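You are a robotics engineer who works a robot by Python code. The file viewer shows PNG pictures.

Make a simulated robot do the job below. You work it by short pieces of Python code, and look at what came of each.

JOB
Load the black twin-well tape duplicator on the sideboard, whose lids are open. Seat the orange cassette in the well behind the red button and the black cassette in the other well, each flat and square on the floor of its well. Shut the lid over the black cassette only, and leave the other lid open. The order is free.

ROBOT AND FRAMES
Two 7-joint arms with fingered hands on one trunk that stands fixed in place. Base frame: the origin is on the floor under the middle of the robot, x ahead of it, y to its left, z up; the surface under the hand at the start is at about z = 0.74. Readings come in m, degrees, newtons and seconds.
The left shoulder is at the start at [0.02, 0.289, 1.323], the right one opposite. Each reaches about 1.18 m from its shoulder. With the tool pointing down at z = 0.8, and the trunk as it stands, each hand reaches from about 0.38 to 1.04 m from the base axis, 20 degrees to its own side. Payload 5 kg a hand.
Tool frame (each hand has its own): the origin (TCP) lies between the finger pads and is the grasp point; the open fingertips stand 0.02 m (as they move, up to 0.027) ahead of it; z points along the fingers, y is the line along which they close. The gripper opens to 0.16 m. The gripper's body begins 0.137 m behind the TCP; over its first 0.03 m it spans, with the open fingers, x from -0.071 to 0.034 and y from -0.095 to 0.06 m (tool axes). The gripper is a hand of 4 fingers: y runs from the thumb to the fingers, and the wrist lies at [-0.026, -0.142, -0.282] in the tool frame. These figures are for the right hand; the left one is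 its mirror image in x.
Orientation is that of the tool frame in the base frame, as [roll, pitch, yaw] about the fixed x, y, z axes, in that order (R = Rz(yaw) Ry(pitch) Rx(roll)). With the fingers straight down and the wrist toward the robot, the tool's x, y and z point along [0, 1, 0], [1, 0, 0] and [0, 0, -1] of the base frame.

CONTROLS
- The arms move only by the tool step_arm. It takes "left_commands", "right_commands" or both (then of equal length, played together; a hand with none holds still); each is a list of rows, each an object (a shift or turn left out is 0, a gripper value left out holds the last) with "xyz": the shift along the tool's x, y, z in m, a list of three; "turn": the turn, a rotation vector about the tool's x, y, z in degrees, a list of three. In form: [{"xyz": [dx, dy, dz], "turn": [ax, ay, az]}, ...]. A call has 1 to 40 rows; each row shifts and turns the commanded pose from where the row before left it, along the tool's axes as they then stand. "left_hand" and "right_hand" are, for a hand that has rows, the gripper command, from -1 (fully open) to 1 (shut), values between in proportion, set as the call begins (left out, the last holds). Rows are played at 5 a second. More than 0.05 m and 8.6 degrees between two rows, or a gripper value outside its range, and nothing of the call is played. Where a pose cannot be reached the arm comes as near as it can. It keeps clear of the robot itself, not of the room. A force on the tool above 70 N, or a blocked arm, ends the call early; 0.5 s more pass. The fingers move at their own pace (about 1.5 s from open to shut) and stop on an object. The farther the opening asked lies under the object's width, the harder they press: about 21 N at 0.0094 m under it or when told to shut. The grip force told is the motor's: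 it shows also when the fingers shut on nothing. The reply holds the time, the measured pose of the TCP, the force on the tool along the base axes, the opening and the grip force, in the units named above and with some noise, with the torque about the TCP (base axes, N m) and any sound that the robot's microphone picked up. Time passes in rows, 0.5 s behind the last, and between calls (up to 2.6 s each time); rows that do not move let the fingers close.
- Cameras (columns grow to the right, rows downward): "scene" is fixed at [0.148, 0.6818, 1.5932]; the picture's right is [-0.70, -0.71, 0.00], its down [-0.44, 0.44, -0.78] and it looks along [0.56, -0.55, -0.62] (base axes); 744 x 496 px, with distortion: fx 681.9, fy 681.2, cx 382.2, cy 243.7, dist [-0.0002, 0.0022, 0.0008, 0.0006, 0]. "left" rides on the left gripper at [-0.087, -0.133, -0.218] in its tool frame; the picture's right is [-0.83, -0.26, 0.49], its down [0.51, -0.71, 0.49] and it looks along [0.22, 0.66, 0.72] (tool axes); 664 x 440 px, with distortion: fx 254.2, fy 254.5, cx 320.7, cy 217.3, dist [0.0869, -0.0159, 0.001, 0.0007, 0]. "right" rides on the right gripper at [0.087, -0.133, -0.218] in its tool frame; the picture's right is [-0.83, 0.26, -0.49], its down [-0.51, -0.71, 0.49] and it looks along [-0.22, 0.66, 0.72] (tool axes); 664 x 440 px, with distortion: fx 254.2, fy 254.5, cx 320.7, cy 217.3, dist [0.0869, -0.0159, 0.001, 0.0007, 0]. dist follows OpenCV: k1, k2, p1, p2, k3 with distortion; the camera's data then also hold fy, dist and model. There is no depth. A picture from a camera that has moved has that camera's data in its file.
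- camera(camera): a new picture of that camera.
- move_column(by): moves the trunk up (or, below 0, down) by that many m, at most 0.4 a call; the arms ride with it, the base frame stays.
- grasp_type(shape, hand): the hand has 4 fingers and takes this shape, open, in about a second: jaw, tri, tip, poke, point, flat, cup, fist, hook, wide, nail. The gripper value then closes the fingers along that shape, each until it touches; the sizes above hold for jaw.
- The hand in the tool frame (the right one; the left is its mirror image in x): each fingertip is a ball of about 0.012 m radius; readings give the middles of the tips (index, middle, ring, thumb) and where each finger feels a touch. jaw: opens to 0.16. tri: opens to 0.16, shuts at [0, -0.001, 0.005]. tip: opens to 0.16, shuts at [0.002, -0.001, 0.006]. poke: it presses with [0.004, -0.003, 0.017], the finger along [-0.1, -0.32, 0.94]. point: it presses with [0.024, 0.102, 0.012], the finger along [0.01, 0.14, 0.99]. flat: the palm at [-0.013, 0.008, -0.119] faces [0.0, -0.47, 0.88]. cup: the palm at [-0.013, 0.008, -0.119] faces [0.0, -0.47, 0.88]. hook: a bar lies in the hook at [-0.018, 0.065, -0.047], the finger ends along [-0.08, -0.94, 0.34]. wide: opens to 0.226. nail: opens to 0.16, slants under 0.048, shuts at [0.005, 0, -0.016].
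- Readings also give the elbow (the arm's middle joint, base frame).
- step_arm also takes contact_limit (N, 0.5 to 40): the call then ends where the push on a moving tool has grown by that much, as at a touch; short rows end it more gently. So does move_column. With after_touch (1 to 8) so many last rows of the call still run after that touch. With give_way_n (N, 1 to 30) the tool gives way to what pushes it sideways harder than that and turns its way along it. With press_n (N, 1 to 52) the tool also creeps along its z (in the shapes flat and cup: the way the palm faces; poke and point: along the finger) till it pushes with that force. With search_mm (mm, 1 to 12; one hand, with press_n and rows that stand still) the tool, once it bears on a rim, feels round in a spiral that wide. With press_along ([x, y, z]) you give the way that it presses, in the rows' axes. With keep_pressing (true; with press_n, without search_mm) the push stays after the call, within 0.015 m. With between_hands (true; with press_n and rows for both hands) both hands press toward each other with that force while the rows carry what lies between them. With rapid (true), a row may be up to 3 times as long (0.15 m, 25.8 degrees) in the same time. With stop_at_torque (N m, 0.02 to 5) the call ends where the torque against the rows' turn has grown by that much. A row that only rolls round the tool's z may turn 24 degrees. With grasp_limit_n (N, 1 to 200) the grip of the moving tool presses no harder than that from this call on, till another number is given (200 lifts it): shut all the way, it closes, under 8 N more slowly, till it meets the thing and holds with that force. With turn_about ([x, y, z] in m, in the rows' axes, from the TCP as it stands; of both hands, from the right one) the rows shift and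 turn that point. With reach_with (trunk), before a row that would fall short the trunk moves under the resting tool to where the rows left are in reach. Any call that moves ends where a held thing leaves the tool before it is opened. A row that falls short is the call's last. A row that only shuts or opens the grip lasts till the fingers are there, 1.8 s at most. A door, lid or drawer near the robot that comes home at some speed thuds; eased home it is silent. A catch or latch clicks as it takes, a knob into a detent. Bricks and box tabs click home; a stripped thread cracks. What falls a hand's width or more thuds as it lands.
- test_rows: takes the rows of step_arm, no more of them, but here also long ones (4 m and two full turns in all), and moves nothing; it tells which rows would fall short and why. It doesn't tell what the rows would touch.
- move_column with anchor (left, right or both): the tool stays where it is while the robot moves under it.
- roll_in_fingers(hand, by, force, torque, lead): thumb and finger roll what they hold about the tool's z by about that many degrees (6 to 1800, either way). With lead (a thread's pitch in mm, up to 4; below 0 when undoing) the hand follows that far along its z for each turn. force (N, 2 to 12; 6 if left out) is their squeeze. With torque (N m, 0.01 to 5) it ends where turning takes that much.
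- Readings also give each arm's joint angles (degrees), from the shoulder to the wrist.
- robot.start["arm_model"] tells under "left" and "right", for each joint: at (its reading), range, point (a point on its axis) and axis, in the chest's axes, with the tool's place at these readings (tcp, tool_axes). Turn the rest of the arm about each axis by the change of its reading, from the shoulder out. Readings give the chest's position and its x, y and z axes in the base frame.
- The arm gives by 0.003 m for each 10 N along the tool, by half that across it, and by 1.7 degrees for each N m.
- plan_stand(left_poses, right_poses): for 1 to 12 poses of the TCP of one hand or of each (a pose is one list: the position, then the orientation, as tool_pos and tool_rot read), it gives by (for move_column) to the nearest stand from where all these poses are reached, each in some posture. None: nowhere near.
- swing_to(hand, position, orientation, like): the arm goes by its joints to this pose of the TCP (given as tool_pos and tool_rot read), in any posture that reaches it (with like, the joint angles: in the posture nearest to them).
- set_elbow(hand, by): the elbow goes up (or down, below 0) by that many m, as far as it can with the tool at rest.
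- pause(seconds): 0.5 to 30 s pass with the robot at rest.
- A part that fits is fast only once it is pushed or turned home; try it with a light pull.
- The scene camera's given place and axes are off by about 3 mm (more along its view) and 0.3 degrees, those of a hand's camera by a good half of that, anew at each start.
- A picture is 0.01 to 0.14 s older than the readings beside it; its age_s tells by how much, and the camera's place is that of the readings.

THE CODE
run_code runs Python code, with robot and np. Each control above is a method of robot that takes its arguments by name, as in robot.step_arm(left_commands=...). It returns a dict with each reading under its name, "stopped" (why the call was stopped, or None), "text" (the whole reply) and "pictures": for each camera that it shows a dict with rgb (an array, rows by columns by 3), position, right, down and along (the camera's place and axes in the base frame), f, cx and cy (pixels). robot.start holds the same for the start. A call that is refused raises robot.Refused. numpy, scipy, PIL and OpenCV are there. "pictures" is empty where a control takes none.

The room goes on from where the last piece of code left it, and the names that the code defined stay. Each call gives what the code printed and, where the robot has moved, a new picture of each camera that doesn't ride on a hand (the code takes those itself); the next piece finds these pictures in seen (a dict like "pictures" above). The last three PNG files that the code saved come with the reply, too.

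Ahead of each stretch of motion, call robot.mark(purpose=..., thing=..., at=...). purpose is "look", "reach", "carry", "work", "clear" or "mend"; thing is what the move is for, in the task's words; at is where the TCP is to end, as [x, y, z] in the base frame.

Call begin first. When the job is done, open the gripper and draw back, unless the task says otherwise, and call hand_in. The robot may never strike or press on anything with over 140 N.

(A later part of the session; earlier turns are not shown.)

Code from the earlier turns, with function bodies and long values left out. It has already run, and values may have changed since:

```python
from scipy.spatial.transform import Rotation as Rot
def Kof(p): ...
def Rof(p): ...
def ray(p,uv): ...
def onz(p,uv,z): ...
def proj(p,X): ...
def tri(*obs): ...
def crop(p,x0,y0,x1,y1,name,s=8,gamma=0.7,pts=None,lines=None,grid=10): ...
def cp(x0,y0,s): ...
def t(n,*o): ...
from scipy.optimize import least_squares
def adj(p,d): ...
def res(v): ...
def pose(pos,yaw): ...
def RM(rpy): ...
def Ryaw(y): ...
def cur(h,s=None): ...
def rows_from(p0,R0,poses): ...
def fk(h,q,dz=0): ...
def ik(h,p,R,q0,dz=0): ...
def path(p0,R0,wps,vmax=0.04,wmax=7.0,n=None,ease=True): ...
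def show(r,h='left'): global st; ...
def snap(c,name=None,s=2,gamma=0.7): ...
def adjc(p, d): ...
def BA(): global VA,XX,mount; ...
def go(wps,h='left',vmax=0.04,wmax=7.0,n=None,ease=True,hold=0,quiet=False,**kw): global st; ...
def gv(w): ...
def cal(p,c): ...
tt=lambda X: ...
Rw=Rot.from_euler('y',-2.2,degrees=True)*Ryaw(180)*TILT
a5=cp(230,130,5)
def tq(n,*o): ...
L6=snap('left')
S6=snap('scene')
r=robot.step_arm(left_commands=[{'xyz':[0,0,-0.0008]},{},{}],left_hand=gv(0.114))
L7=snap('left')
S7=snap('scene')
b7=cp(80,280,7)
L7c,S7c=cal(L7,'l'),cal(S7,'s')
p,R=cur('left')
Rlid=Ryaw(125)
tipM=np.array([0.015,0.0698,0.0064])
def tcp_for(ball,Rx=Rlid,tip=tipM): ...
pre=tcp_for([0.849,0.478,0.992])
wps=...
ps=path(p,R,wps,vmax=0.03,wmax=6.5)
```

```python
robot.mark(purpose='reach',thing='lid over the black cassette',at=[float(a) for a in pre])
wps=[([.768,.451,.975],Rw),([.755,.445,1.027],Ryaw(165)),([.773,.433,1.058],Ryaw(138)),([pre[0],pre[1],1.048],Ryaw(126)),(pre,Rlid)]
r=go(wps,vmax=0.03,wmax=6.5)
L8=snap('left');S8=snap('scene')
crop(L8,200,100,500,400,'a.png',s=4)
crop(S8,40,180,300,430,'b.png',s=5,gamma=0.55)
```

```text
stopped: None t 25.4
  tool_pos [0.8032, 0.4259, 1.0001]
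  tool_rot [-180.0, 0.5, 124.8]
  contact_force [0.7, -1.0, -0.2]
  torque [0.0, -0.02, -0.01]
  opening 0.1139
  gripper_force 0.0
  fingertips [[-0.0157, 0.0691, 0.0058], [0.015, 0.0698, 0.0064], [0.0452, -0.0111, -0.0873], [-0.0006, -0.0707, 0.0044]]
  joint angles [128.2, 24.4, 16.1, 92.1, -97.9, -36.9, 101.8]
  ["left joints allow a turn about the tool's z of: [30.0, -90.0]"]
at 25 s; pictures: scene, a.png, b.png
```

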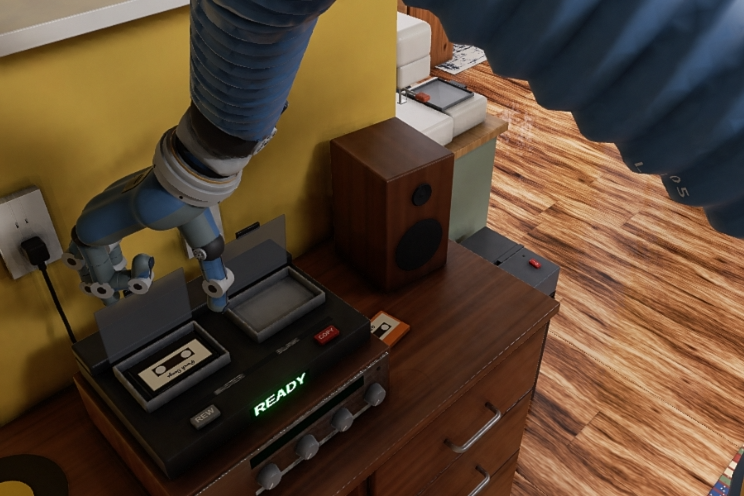

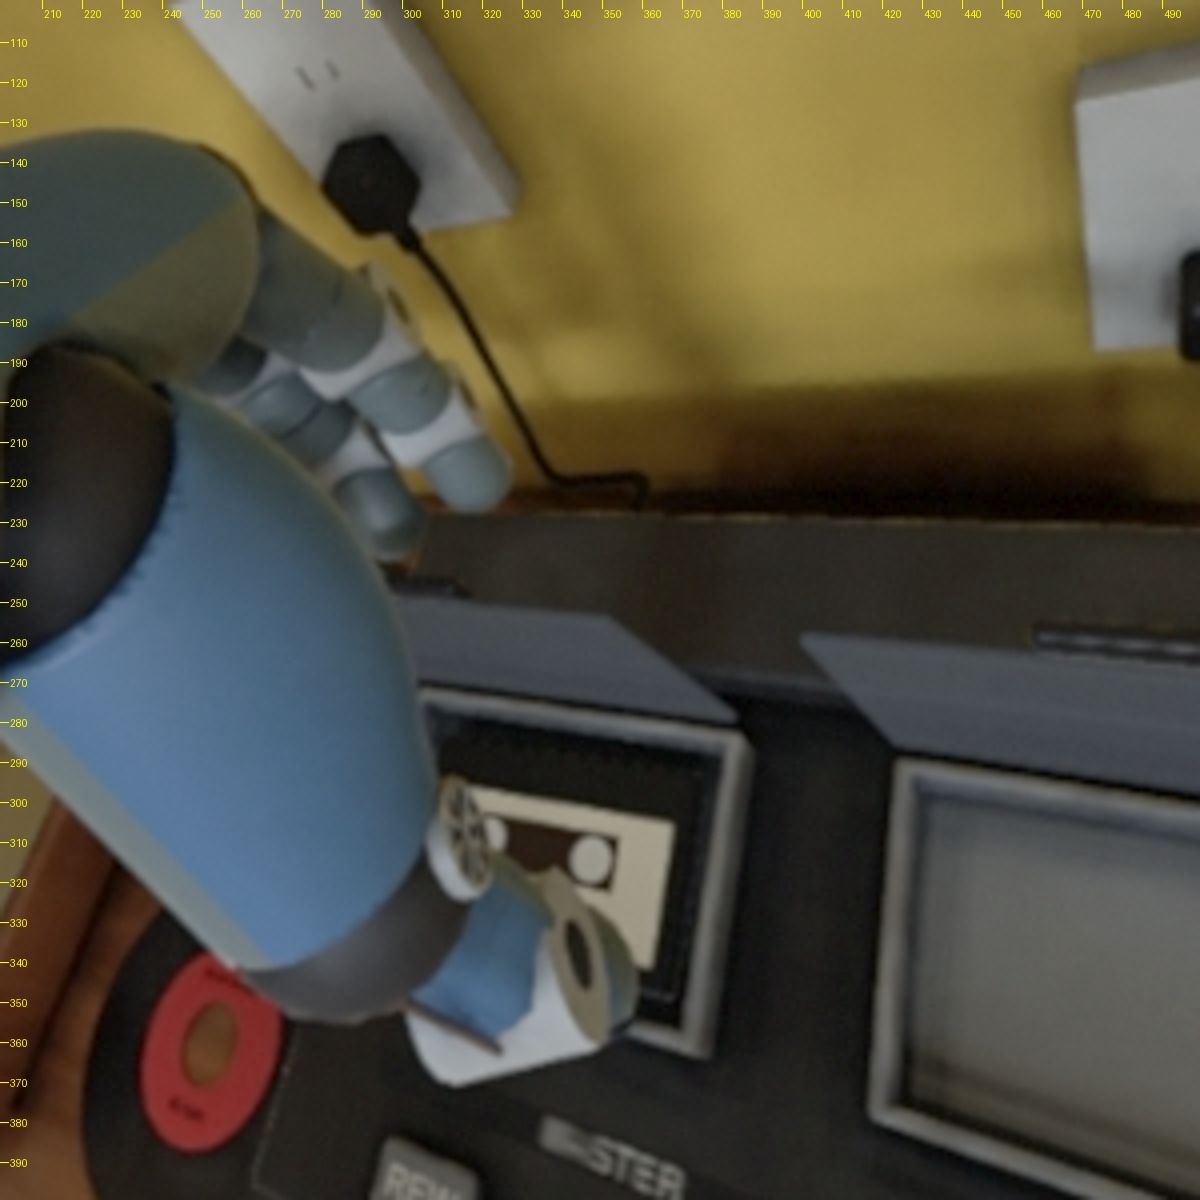

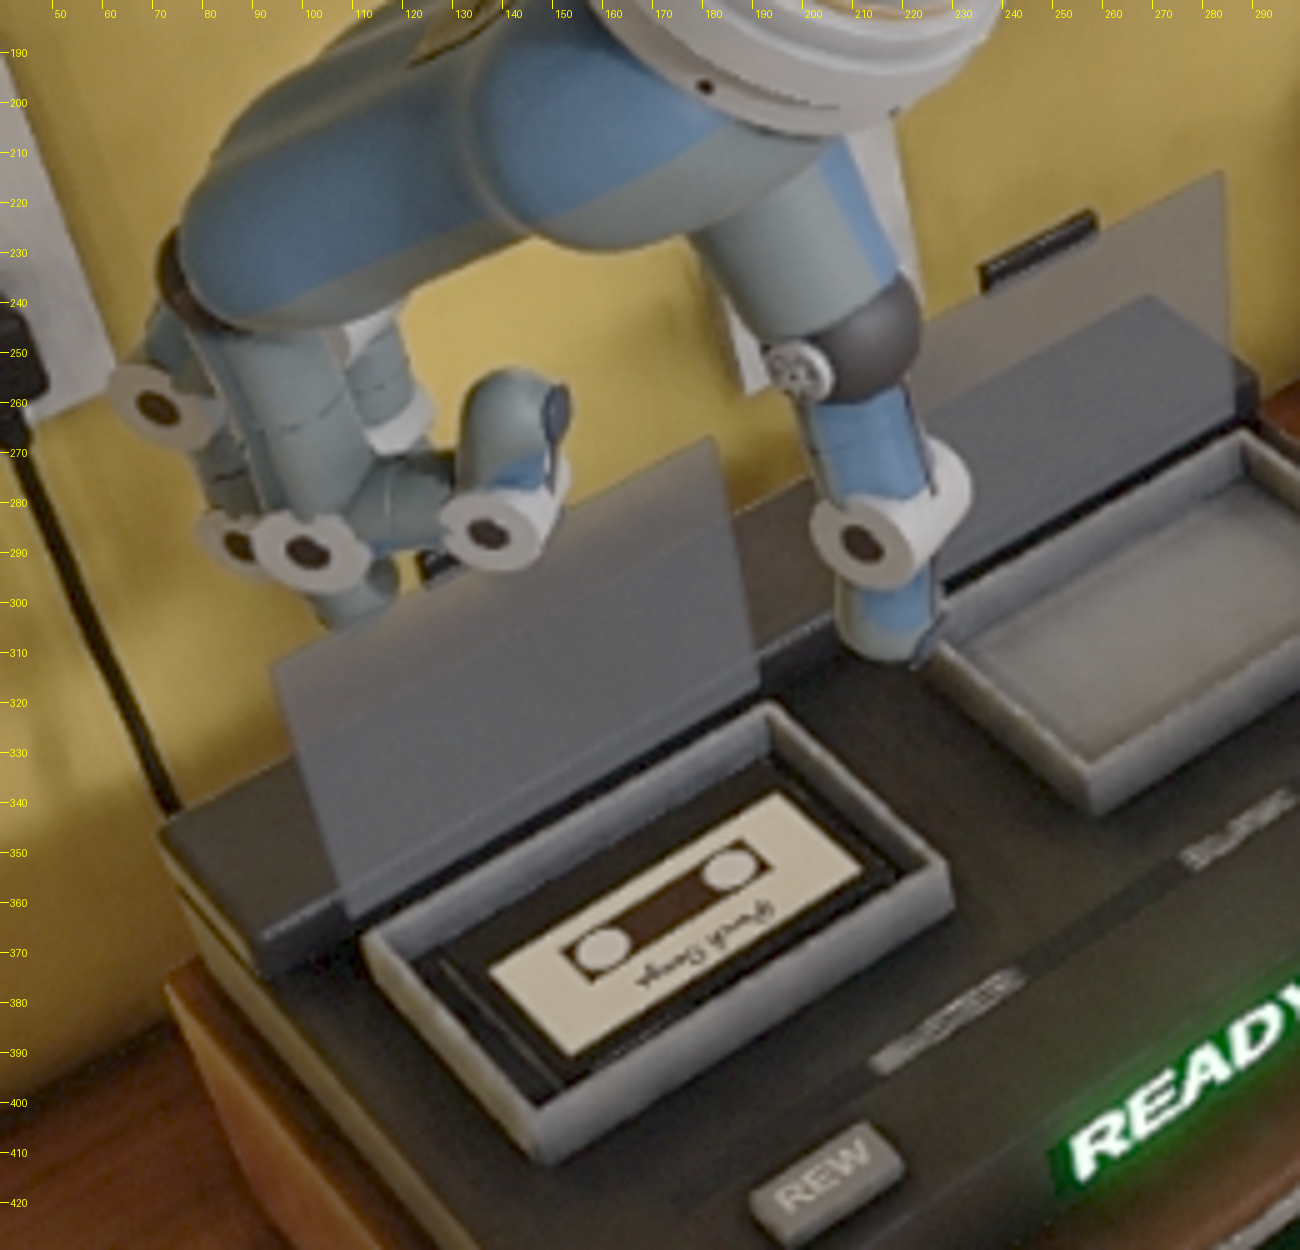

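```python
H=np.array([0.8275,0.480,0.913]);rl=0.077
def ball(th,r=rl,off=0.0135):
    a=np.radians(th);return H+r*np.array([-np.cos(a),0,np.sin(a)])+off*np.array([np.sin(a),0,np.cos(a)])
robot.mark(purpose='work',thing='lid over the black cassette',at=[float(a) for a in tcp_for(ball(0))])
p,R=cur('left')
ps=[(tcp_for([0.844,0.479,0.992]),Rlid)]+[(tcp_for(ball(th)),Rlid) for th in np.arange(86,44,-4)]
r=robot.step_arm(left_commands=rows_from(p,R,ps),contact_limit=8);show(r)
S9=snap('scene')
crop(S9,40,180,300,430,'b.png',s=5,gamma=0.55)
```

```text
stopped: None t 28.7
  tool_pos [0.7344, 0.4272, 0.9834]
  tool_rot [179.9, -0.1, 125.2]
  contact_force [-0.3, -0.2, -0.8]
  torque [0.01, 0.01, -0.01]
  opening 0.1139
  gripper_force 0.0
  fingertips [[-0.0157, 0.0691, 0.0058], [0.015, 0.0698, 0.0064], [0.0452, -0.0111, -0.0873], [-0.0006, -0.0707, 0.0044]]
  joint angles [132.3, 26.5, 13.2, 104.4, -109.4, -38.5, 115.0]
  ["left joints allow a turn about the tool's z of: [170.0, -140.0]"]
at 29 s; pictures: scene, b.png
```

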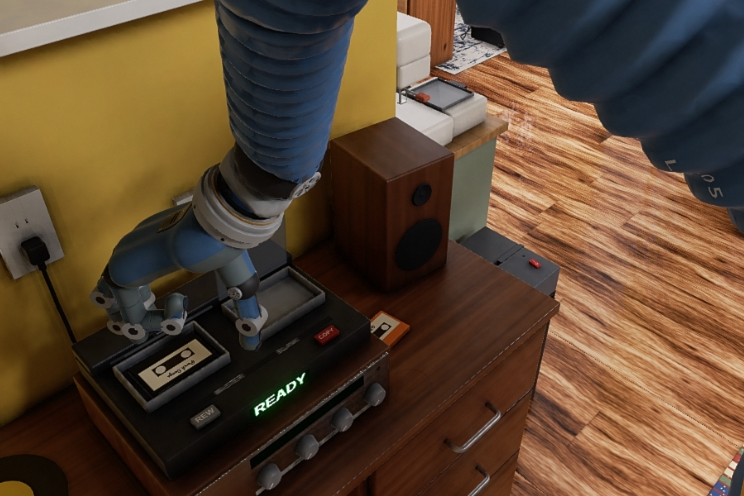

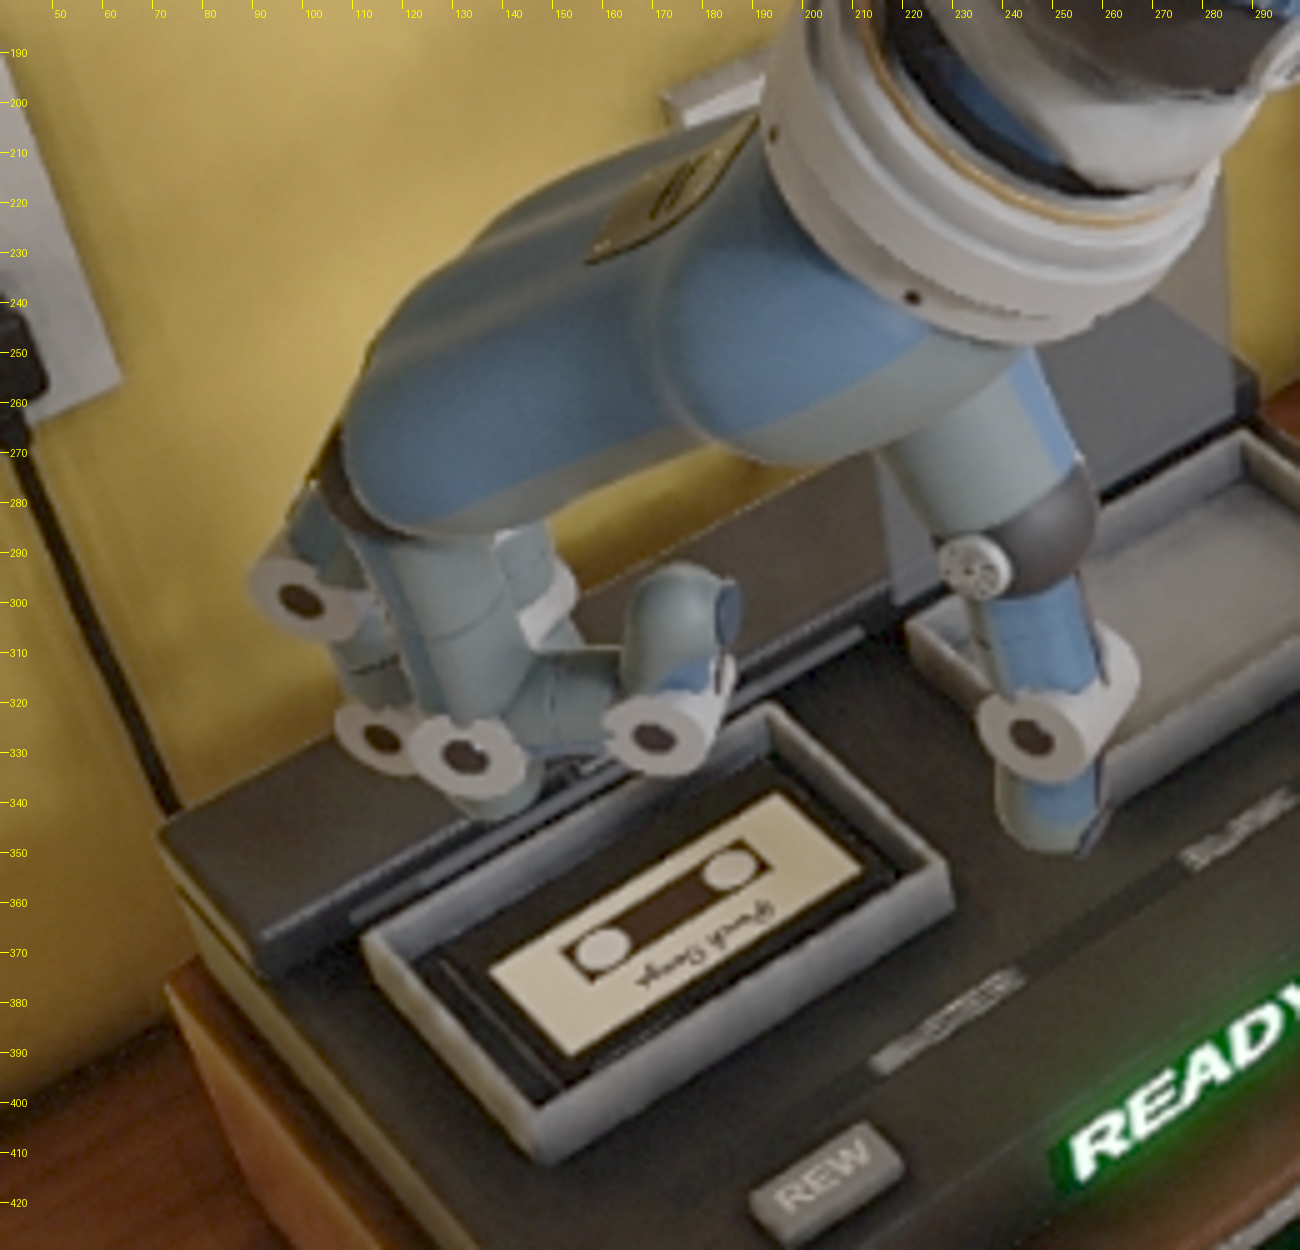

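```python
p,R=cur('left')
ps=[(tcp_for(ball(th)),Rlid) for th in list(np.arange(42,8,-4))+[7,4.5,2,0,-2,-4,-6]]
r=robot.step_arm(left_commands=rows_from(p,R,ps),contact_limit=4);show(r)
S9=snap('scene');L9=snap('left')
crop(S9,60,220,320,450,'b.png',s=5,gamma=0.55)
crop(L9,200,100,500,400,'a.png',s=4)
```

```text
stopped: stopped in row 15 (left hand): the force on the tool changed by as much as was asked; the commanded pose now lies on the row's line, as far along as the tool got t 32.4
  tool_pos [0.7019, 0.4289, 0.933]
  tool_rot [179.9, -0.3, 124.9]
  contact_force [0.0, 0.7, 0.7]
  torque [0.03, -0.08, -0.03]
  opening 0.1139
  gripper_force 0.0
  fingertips [[-0.0157, 0.0691, 0.0058], [0.0155, 0.069, 0.0062], [0.0452, -0.0111, -0.0873], [-0.0006, -0.0707, 0.0044]]
  joint angles [128.7, 28.6, 13.1, 108.6, -120.8, -40.5, 125.1]
  ['left_touch: [-, [0.0227, 0.069, 0.0211], -, -]', "left joints allow a turn about the tool's z of: [270.0, -140.0]", 'heard: thud', "stopped in row 15 (left hand): the force on the tool changed by as much as was asked; the commanded pose now lies on the row's line, as far along as the tool got"]
at 32 s; pictures: scene, b.png, a.png
```

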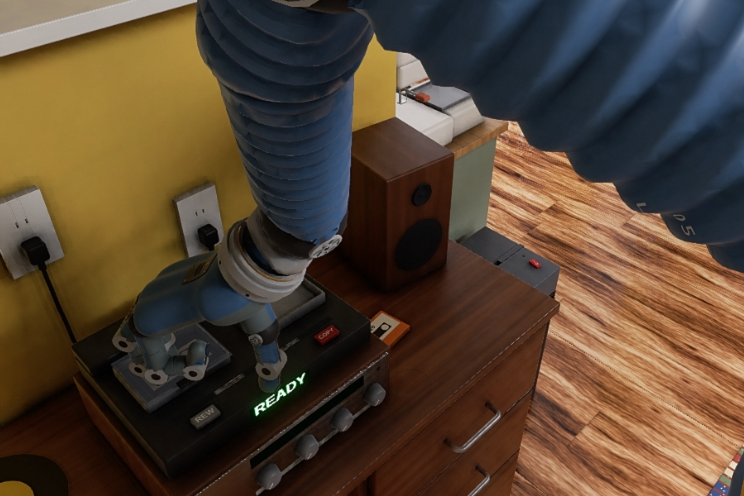

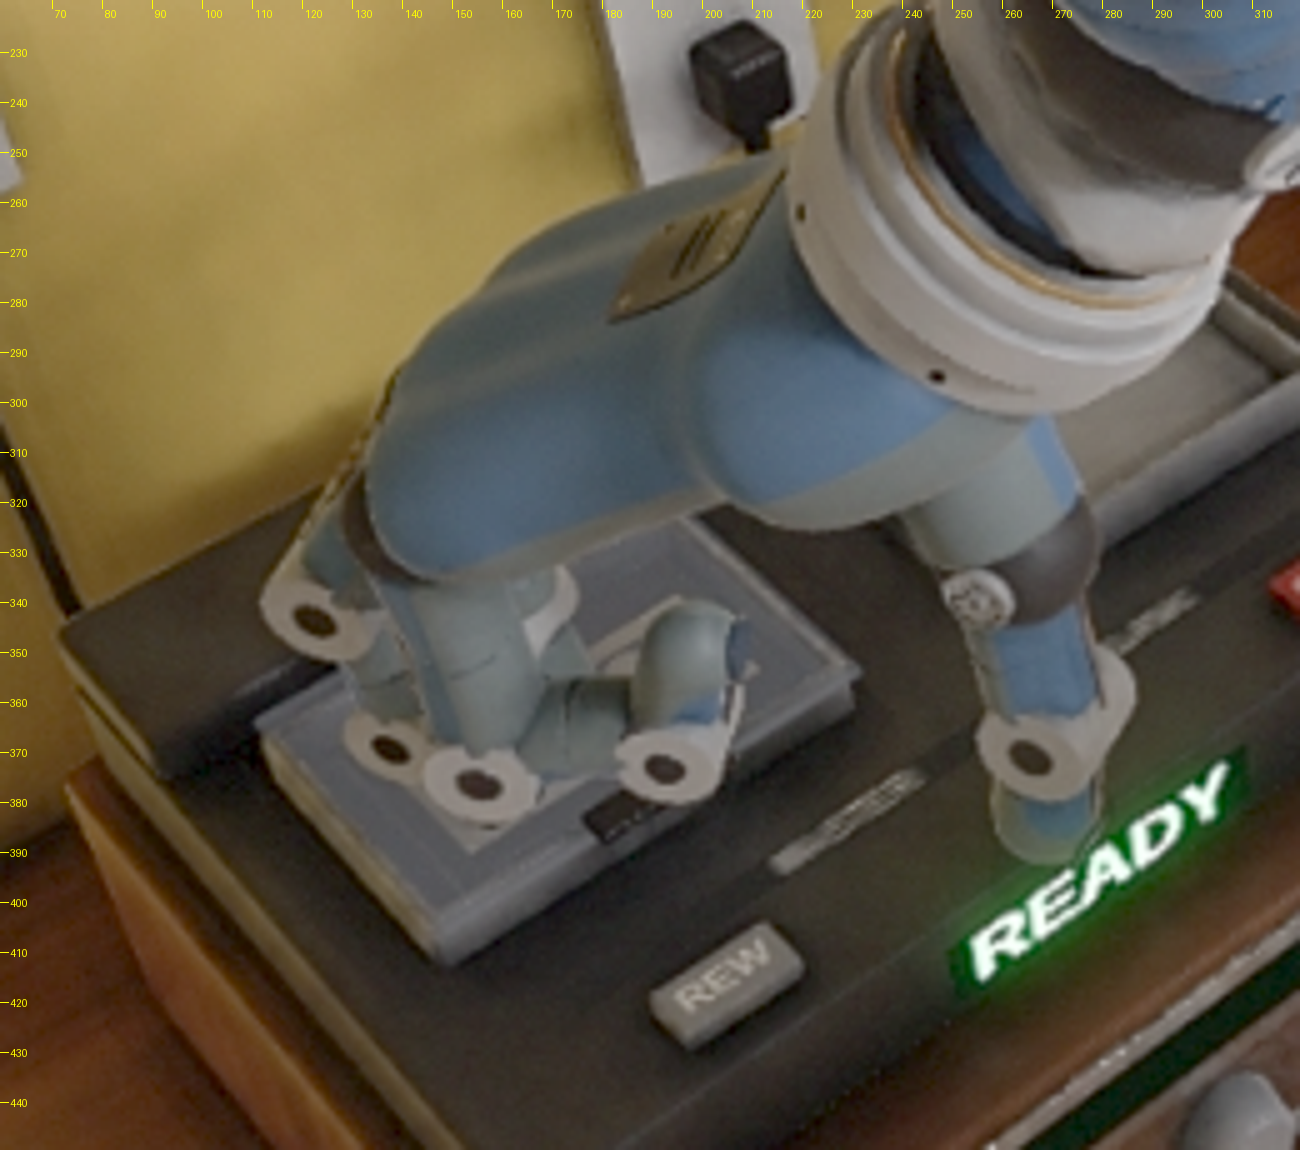

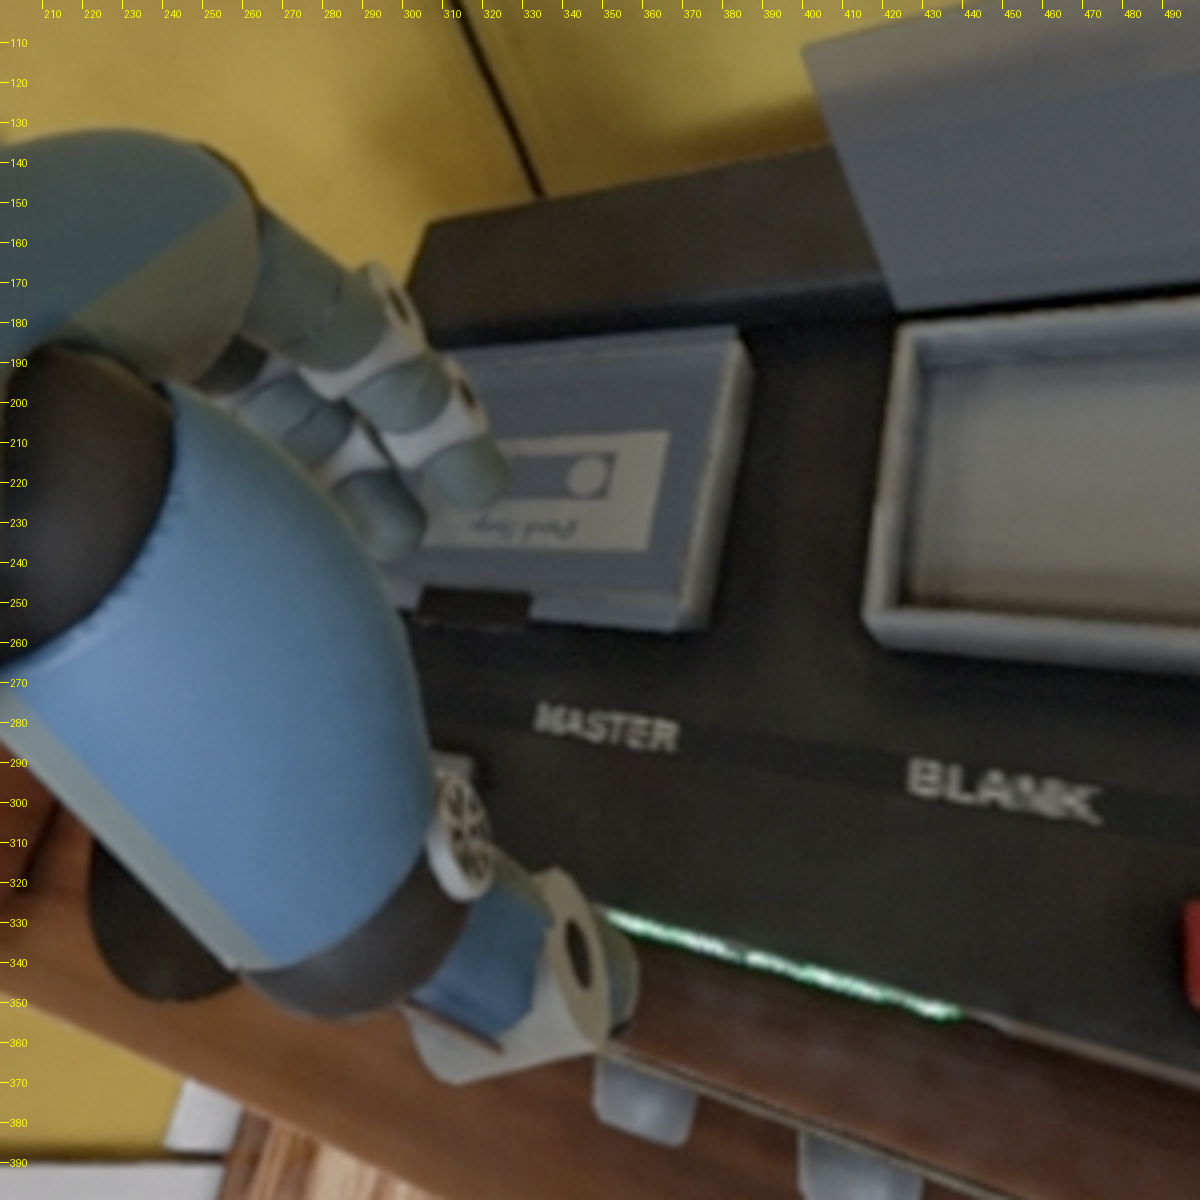

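```python
Rd=Ryaw(155);tipC=np.array([0,0.0694,0.006])
oc=np.array([0.7280,0.1135,0.7545])
td=oc+[0,0,0.012]-Rd.apply(tipC);print(td)
robot.mark(purpose='reach',thing='orange cassette',at=[float(a) for a in td])
p,R=cur('left')
wps=[([.692,.42,.965],Ryaw(127)),([.672,.28,.985],Ryaw(143)),([.680,.09,.975],Ryaw(153)),([td[0]-.002,td[1],.90],Rd),(td+[0,0,0.014],Rd)]
ps=path(p,R,wps,vmax=0.04,wmax=6.5)
for q,Rq in ps: print(q,round(Rq.as_euler('xyz',degrees=True)[2]),'mid',q+Rq.apply(tipM),'pipI',q+Rq.apply([-0.03,0.108,-0.05]),'pipM',q+Rq.apply([0.03,0.108,-0.05]),'cam',q+Rq.apply([-0.087,-0.133,-0.218]))
tr=robot.test_rows(left_commands=rows_from(p,R,ps))['text'];print(tr)
```

```text
[0.6987 0.0506 0.7725]
[0.6984 0.427  0.9456] 125 mid [0.7465 0.4798 0.9393] pipI [0.8038 0.4651 0.9956] pipM [0.7689 0.514  0.9958] cam [0.6408 0.2783 1.1632]
[0.6897 0.4148 0.9681] 128 mid [0.7355 0.4696 0.9617] pipI [0.7933 0.4576 1.0181] pipM [0.7564 0.5049 1.0181] cam [0.6383 0.2645 1.1861]
[0.6813 0.3794 0.9775] 133 mid [0.7222 0.4379 0.9711] pipI [0.7808 0.4308 1.0275] pipM [0.74   0.4748 1.0275] cam [0.6428 0.2252 1.1955]
[0.676  0.3423 0.9821] 137 mid [0.7125 0.4037 0.9757] pipI [0.7715 0.4011 1.0321] pipM [0.7275 0.4419 1.0321] cam [0.6493 0.1856 1.2001]
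[0.6728 0.3048 0.9845] 141 mid [0.7051 0.3684 0.9781] pipI [0.7641 0.3697 1.0345] pipM [0.7176 0.4075 1.0345] cam [0.6565 0.1467 1.2025]
[0.672  0.2671 0.985 ] 144 mid [0.701  0.3323 0.9786] pipI [0.7599 0.3367 1.035 ] pipM [0.7114 0.372  1.035 ] cam [0.664  0.1083 1.203 ]
[0.6726 0.2293 0.9844] 146 mid [0.6989 0.2957 0.978 ] pipI [0.7575 0.3024 1.0344] pipM [0.7077 0.3358 1.0344] cam [0.671  0.0704 1.2024]
[0.6736 0.1916 0.9833] 148 mid [0.6976 0.2588 0.9769] pipI [0.756  0.2676 1.0333] pipM [0.705  0.2992 1.0333] cam [0.6775 0.0327 1.2013]
[0.6752 0.1539 0.9815] 150 mid [0.6971 0.2219 0.9751] pipI [0.7551 0.2325 1.0315] pipM [0.7032 0.2625 1.0315] cam [ 0.6841 -0.0048  1.1995]
[0.6775 0.1163 0.9786] 152 mid [0.6973 0.1849 0.9722] pipI [0.755  0.1973 1.0286] pipM [0.7022 0.2257 1.0286] cam [ 0.6912 -0.042   1.1966]
[0.6821 0.0806 0.9698] 153 mid [0.6998 0.1498 0.9634] pipI [0.7571 0.1639 1.0198] pipM [0.7034 0.1907 1.0198] cam [ 0.7005 -0.0772  1.1878]
[0.6905 0.0605 0.9393] 155 mid [0.707  0.13   0.9329] pipI [0.7641 0.1451 0.9893] pipM [0.7099 0.1709 0.9893] cam [ 0.7118 -0.097   1.1573]
[0.6965 0.0507 0.9035] 155 mid [0.7124 0.1203 0.8971] pipI [0.7693 0.1359 0.9535] pipM [0.7149 0.1613 0.9535] cam [ 0.7191 -0.1066  1.1215]
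[0.6977 0.0506 0.8658] 155 mid [0.7136 0.1202 0.8594] pipI [0.7705 0.1358 0.9158] pipM [0.7162 0.1612 0.9158] cam [ 0.7204 -0.1067  1.0838]
[0.6984 0.0506 0.828 ] 155 mid [0.7143 0.1202 0.8216] pipI [0.7712 0.1358 0.878 ] pipM [0.7169 0.1612 0.878 ] cam [ 0.7211 -0.1067  1.046 ]
[0.6986 0.0506 0.7997] 155 mid [0.7145 0.1202 0.7933] pipI [0.7715 0.1358 0.8497] pipM [0.7171 0.1612 0.8497] cam [ 0.7213 -0.1067  1.0177]
[0.6987 0.0506 0.7865] 155 mid [0.7146 0.1202 0.7801] pipI [0.7715 0.1358 0.8365] pipM [0.7171 0.1612 0.8365] cam [ 0.7213 -0.1067  1.0045]
every row is in reach
left fingertips at the last pose, as now bent (base frame): [[0.741, 0.105, 0.783], [0.713, 0.118, 0.783], [0.652, 0.058, 0.876], [0.668, -0.016, 0.785]]
at 32 s; pictures: scene
```

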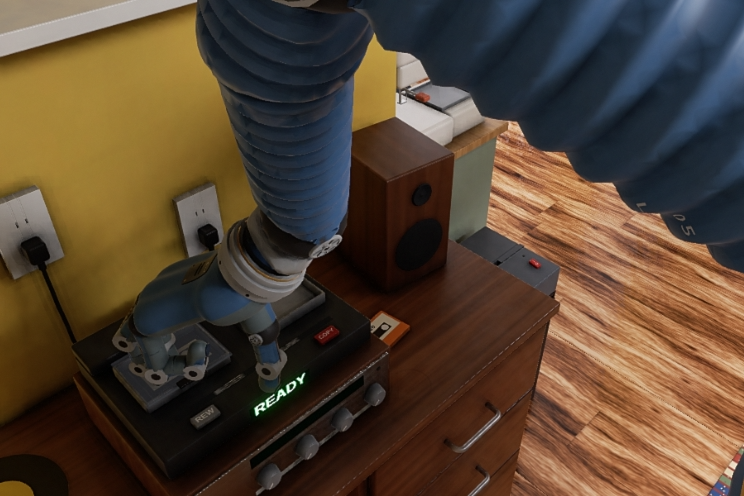

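```python
r=robot.step_arm(left_commands=rows_from(p,R,ps));show(r)
L10=snap('left');S10=snap('scene')
crop(L10,200,100,500,400,'a.png',s=4)
crop(S10,100,200,500,430,'b.png',s=3,gamma=0.55)
```

```text
stopped: None t 36.4
  tool_pos [0.6986, 0.0472, 0.7886]
  tool_rot [-179.7, 0.1, 155.1]
  contact_force [-0.6, 0.1, -0.2]
  torque [0.02, -0.03, 0.0]
  opening 0.1138
  gripper_force 0.0
  fingertips [[-0.0157, 0.0691, 0.0058], [0.0155, 0.069, 0.0062], [0.0452, -0.0111, -0.0873], [-0.0006, -0.0707, 0.0044]]
  joint angles [101.1, -14.5, 30.2, 73.3, -79.4, -65.3, 146.2]
  ["left joints allow a turn about the tool's z of: [200.0, -60.0]"]
at 36 s; pictures: scene, a.png, b.png
```

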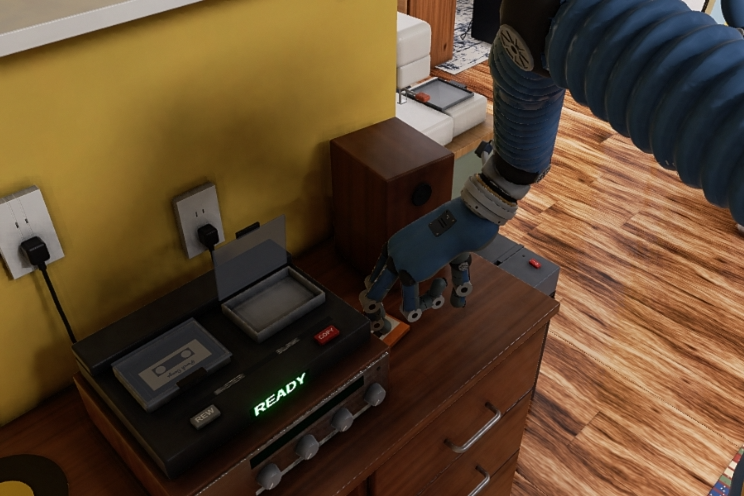

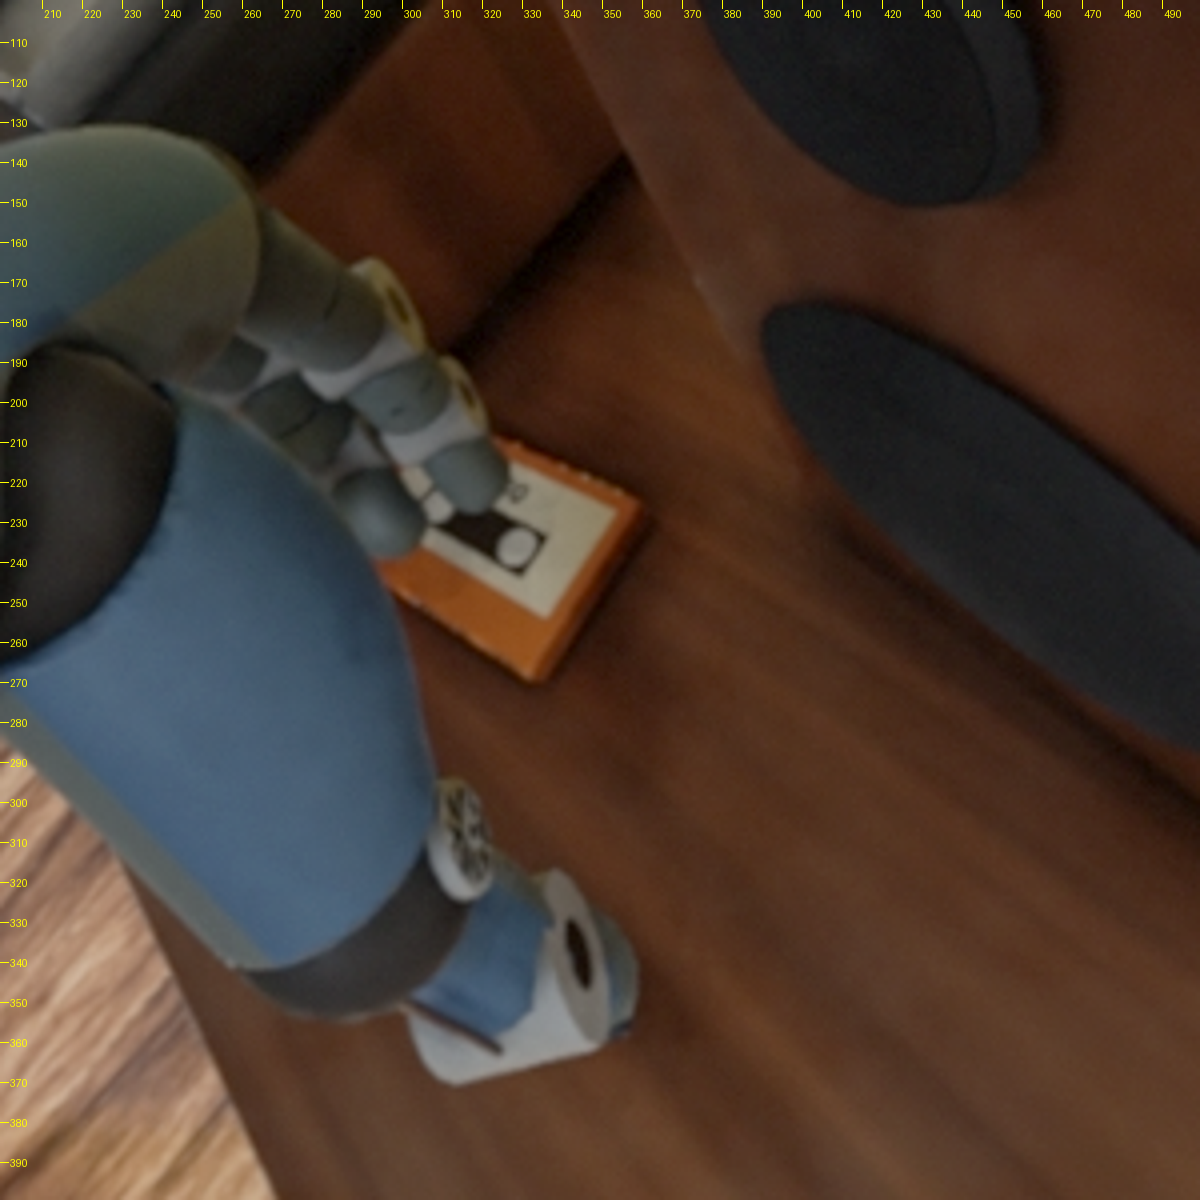

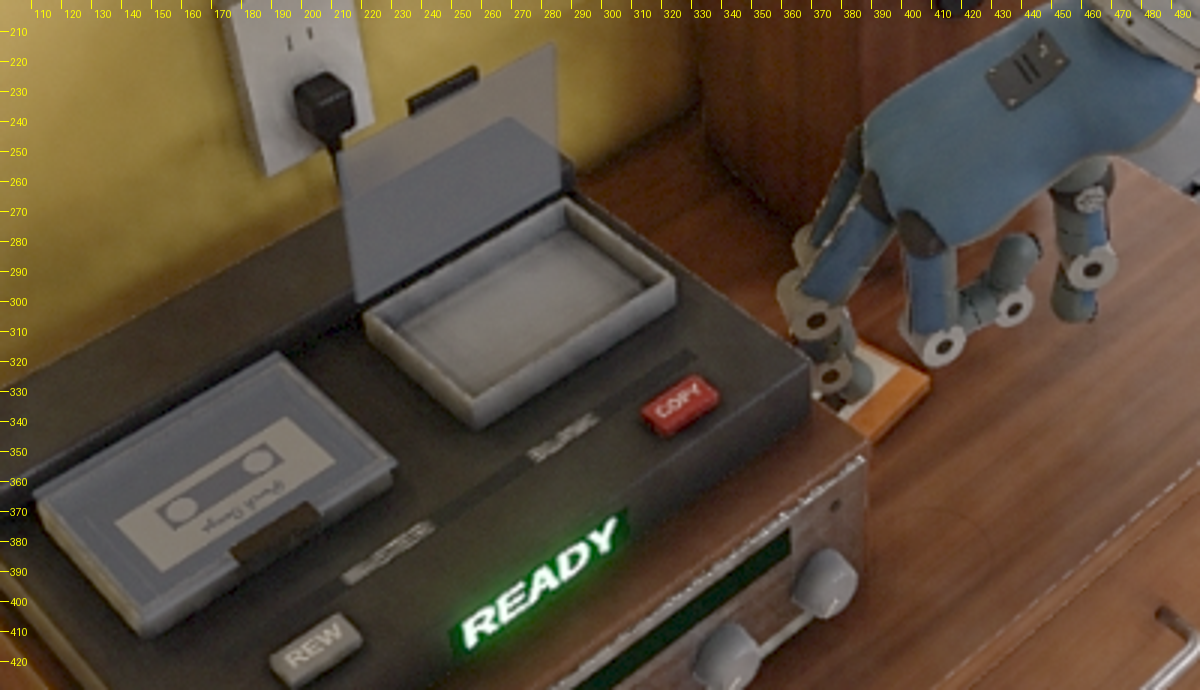

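```python
p,R=cur('left')
r=go([(p+[0,0.002,-0.010],Rd),(p+[0,0.002,-0.023],Rd)],vmax=0.0035,ease=False,contact_limit=2.0)
p,R=cur('left')
c0=p+R.apply(tipC); c1=np.array([0.650,0.069,c0[2]])
def dragpose(s):
    Rq=Ryaw(155-10*s);return (c0+(c1-c0)*s-Rq.apply(tipC),Rq)
robot.mark(purpose='work',thing='orange cassette',at=[float(a) for a in dragpose(1)[0]])
ps=[dragpose(0)]*2+[dragpose(s) for s in [0.03,0.09,0.17,0.25]]
r=robot.step_arm(left_commands=rows_from(p,R,ps),press_n=3);show(r)
L11=snap('left');S11=snap('scene')
crop(L11,200,100,500,400,'a.png',s=4)
crop(S11,340,250,500,400,'b.png',s=6,gamma=0.55)
```

```text
stopped: stopped in row 7 (left hand): the force on the tool changed by as much as was asked; the commanded pose now lies on the row's line, as far along as the tool got t 38.4
  tool_pos [0.6973, 0.0514, 0.7718]
  tool_rot [-180.0, 0.0, 155.0]
  contact_force [0.1, 0.5, 0.4]
  torque [0.07, -0.04, -0.02]
  opening 0.1138
  gripper_force 0.0
  fingertips [[-0.0157, 0.0691, 0.0058], [0.0155, 0.069, 0.0062], [0.0452, -0.0111, -0.0873], [-0.0006, -0.0707, 0.0044]]
  joint angles [99.7, -14.5, 29.5, 72.6, -80.3, -64.8, 146.7]
  ['left_touch: [-, [0.0223, 0.0686, 0.0208], -, -]', "left joints allow a turn about the tool's z of: [200.0, -50.0]", "stopped in row 7 (left hand): the force on the tool changed by as much as was asked; the commanded pose now lies on the row's line, as far along as the tool got"]
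stopped: None t 40.1
  tool_pos [0.6769, 0.0424, 0.7713]
  tool_rot [179.5, 0.1, 152.4]
  contact_force [0.7, 1.4, 2.5]
  torque [0.25, -0.05, -0.07]
  opening 0.1139
  gripper_force 0.1
  fingertips [[-0.0157, 0.0691, 0.0058], [0.0152, 0.069, 0.0072], [0.0452, -0.0111, -0.0873], [-0.0006, -0.0707, 0.0044]]
  joint angles [101.3, -16.1, 28.9, 76.9, -81.6, -63.4, 149.4]
  ['left_touch: [-, [0.0225, 0.0688, 0.0209], -, -]', "left joints allow a turn about the tool's z of: [210.0, -70.0]"]
at 40 s; pictures: scene, a.png, b.png
```

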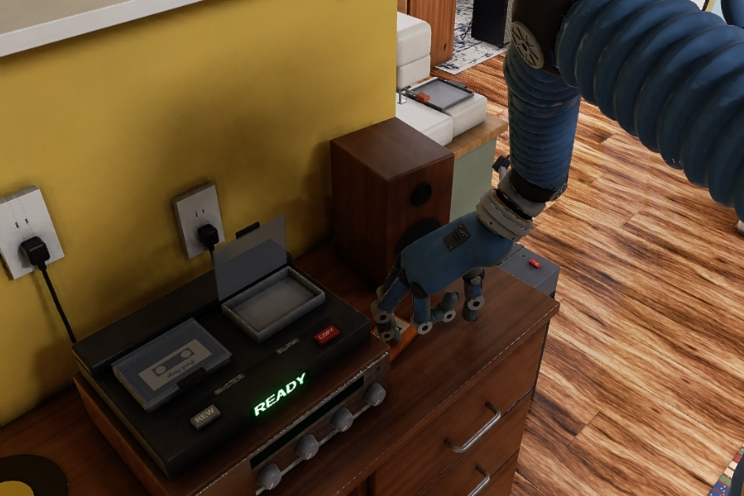

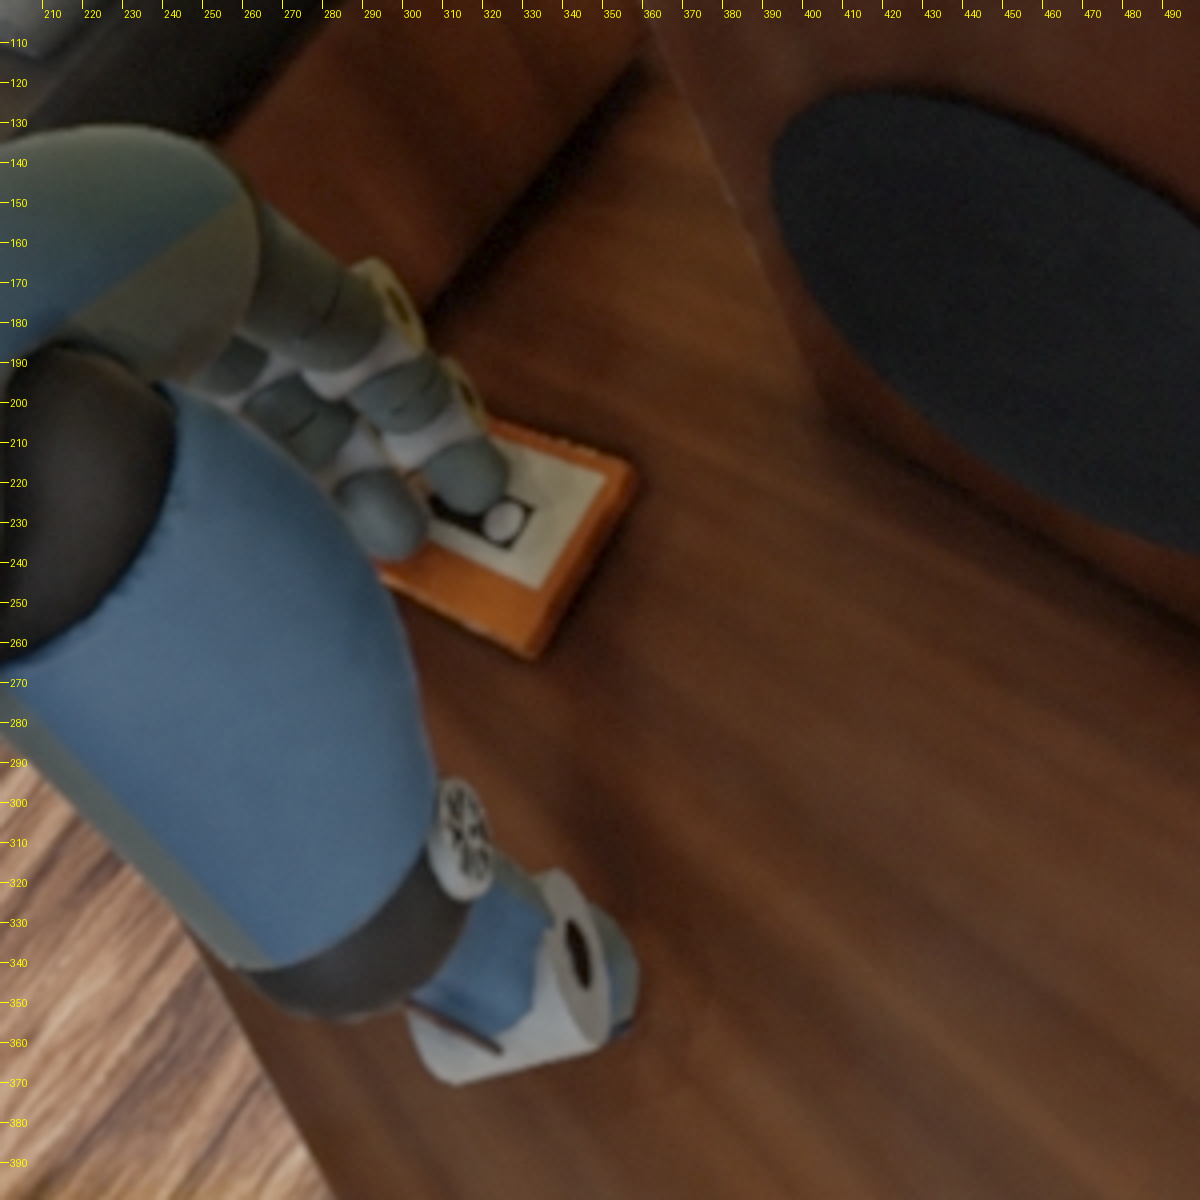

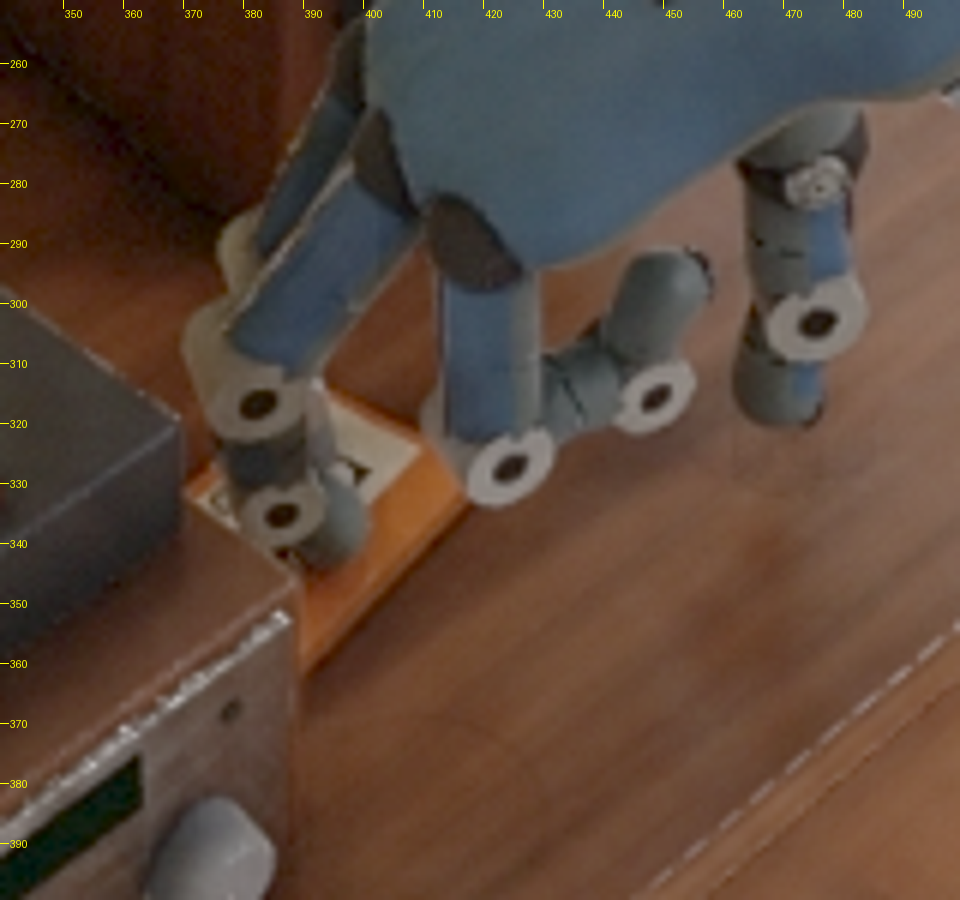

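```python
a11=cp(200,100,4)
MOD={'fl':(0.0263,0.0443),'fr':(0.0263,-0.0443),'nr':(-0.0143,-0.0443),'nl':(-0.0143,0.0443),'hubL':(0.0008,0.0194),'hubR':(0.0008,-0.0194)}
def fitcass(obsl,z0=0.7545,freez=False):
    def f(v):
        o=[]
        for cam,k,uv in obsl:
            m=MOD[k];c,s=np.cos(v[2]),np.sin(v[2])
            o+=list(proj(cam,[v[0]+c*m[0]-s*m[1],v[1]+s*m[0]+c*m[1],v[3]])[0]-uv)
        return o+[(v[3]-z0)*(10 if freez else 1e4)]
    c=onz(obsl[0][0],obsl[0][2],z0)
    s=least_squares(f,[c[0],c[1],0,z0],x_scale=[.001,.001,.02,.001]);print('centre',s.x[[0,1,3]],'yaw',round(np.degrees(s.x[2]),1),'rms',np.sqrt(np.mean(s.fun**2)).round(2));return s.x
c=cal(L10,'l');fitcass([(c,'fr',a11(618,511)),(c,'nr',a11(547,619)),(c,'hubR',a11(516,546))])
c=cal(L11,'l');v=fitcass([(c,'fr',a11(606,477)),(c,'nr',a11(537,590)),(c,'hubR',a11(503,522))])
p,R=cur('left');print(p+R.apply([0.0155,0.069,0.018]))
```

```text
centre [0.7307 0.1154 0.7545] yaw 7.6 rms 0.26
centre [0.7138 0.1052 0.7545] yaw 8.6 rms 0.3
[0.6952 0.1109 0.7539]
at 40 s; pictures: none, as the robot has not moved
```

```python
p,R=cur('left')
c0=p+R.apply(tipC); dv=np.array([0.647,0.067,0])-np.array([0.7138,0.1052,0])
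ss=[0.03,0.1,0.2,0.3,0.4,0.5,0.6,0.7,0.8,0.89,0.96,1.0]
def dragpose(s,tl):
    Rq=Ryaw(152.4-11*s)*Rot.from_rotvec([0,tl,0],degrees=True);return (c0+dv*s+[0,0,-0.0002*tl]-Rq.apply(tipC),Rq)
ps=[dragpose(s,min(3.0,1.0*(i+1))) for i,s in enumerate(ss)]
robot.mark(purpose='work',thing='orange cassette',at=[float(a) for a in ps[-1][0]])
r=robot.step_arm(left_commands=rows_from(p,R,ps),press_n=3);show(r)
L12=snap('left');S12=snap('scene')
crop(L12,200,100,500,400,'a.png',s=4)
crop(S12,360,270,520,420,'b.png',s=6,gamma=0.55)
```

```text
stopped: None t 43.1
  tool_pos [0.5977, 0.0106, 0.7721]
  tool_rot [-179.8, -3.0, 141.7]
  contact_force [0.1, -0.5, 1.8]
  torque [0.05, -0.09, 0.0]
  opening 0.1124
  gripper_force 0.1
  fingertips [[-0.0165, 0.0678, 0.0056], [0.0143, 0.069, 0.006], [0.0452, -0.0111, -0.0873], [-0.0006, -0.0707, 0.0044]]
  joint angles [106.0, -20.5, 29.5, 88.8, -84.7, -59.6, 152.3]
  ['left_touch: [[-0.0229, 0.0734, 0.0188], -, -, -]', "left joints allow a turn about the tool's z of: [230.0, -70.0]"]
at 43 s; pictures: scene, a.png, b.png
```

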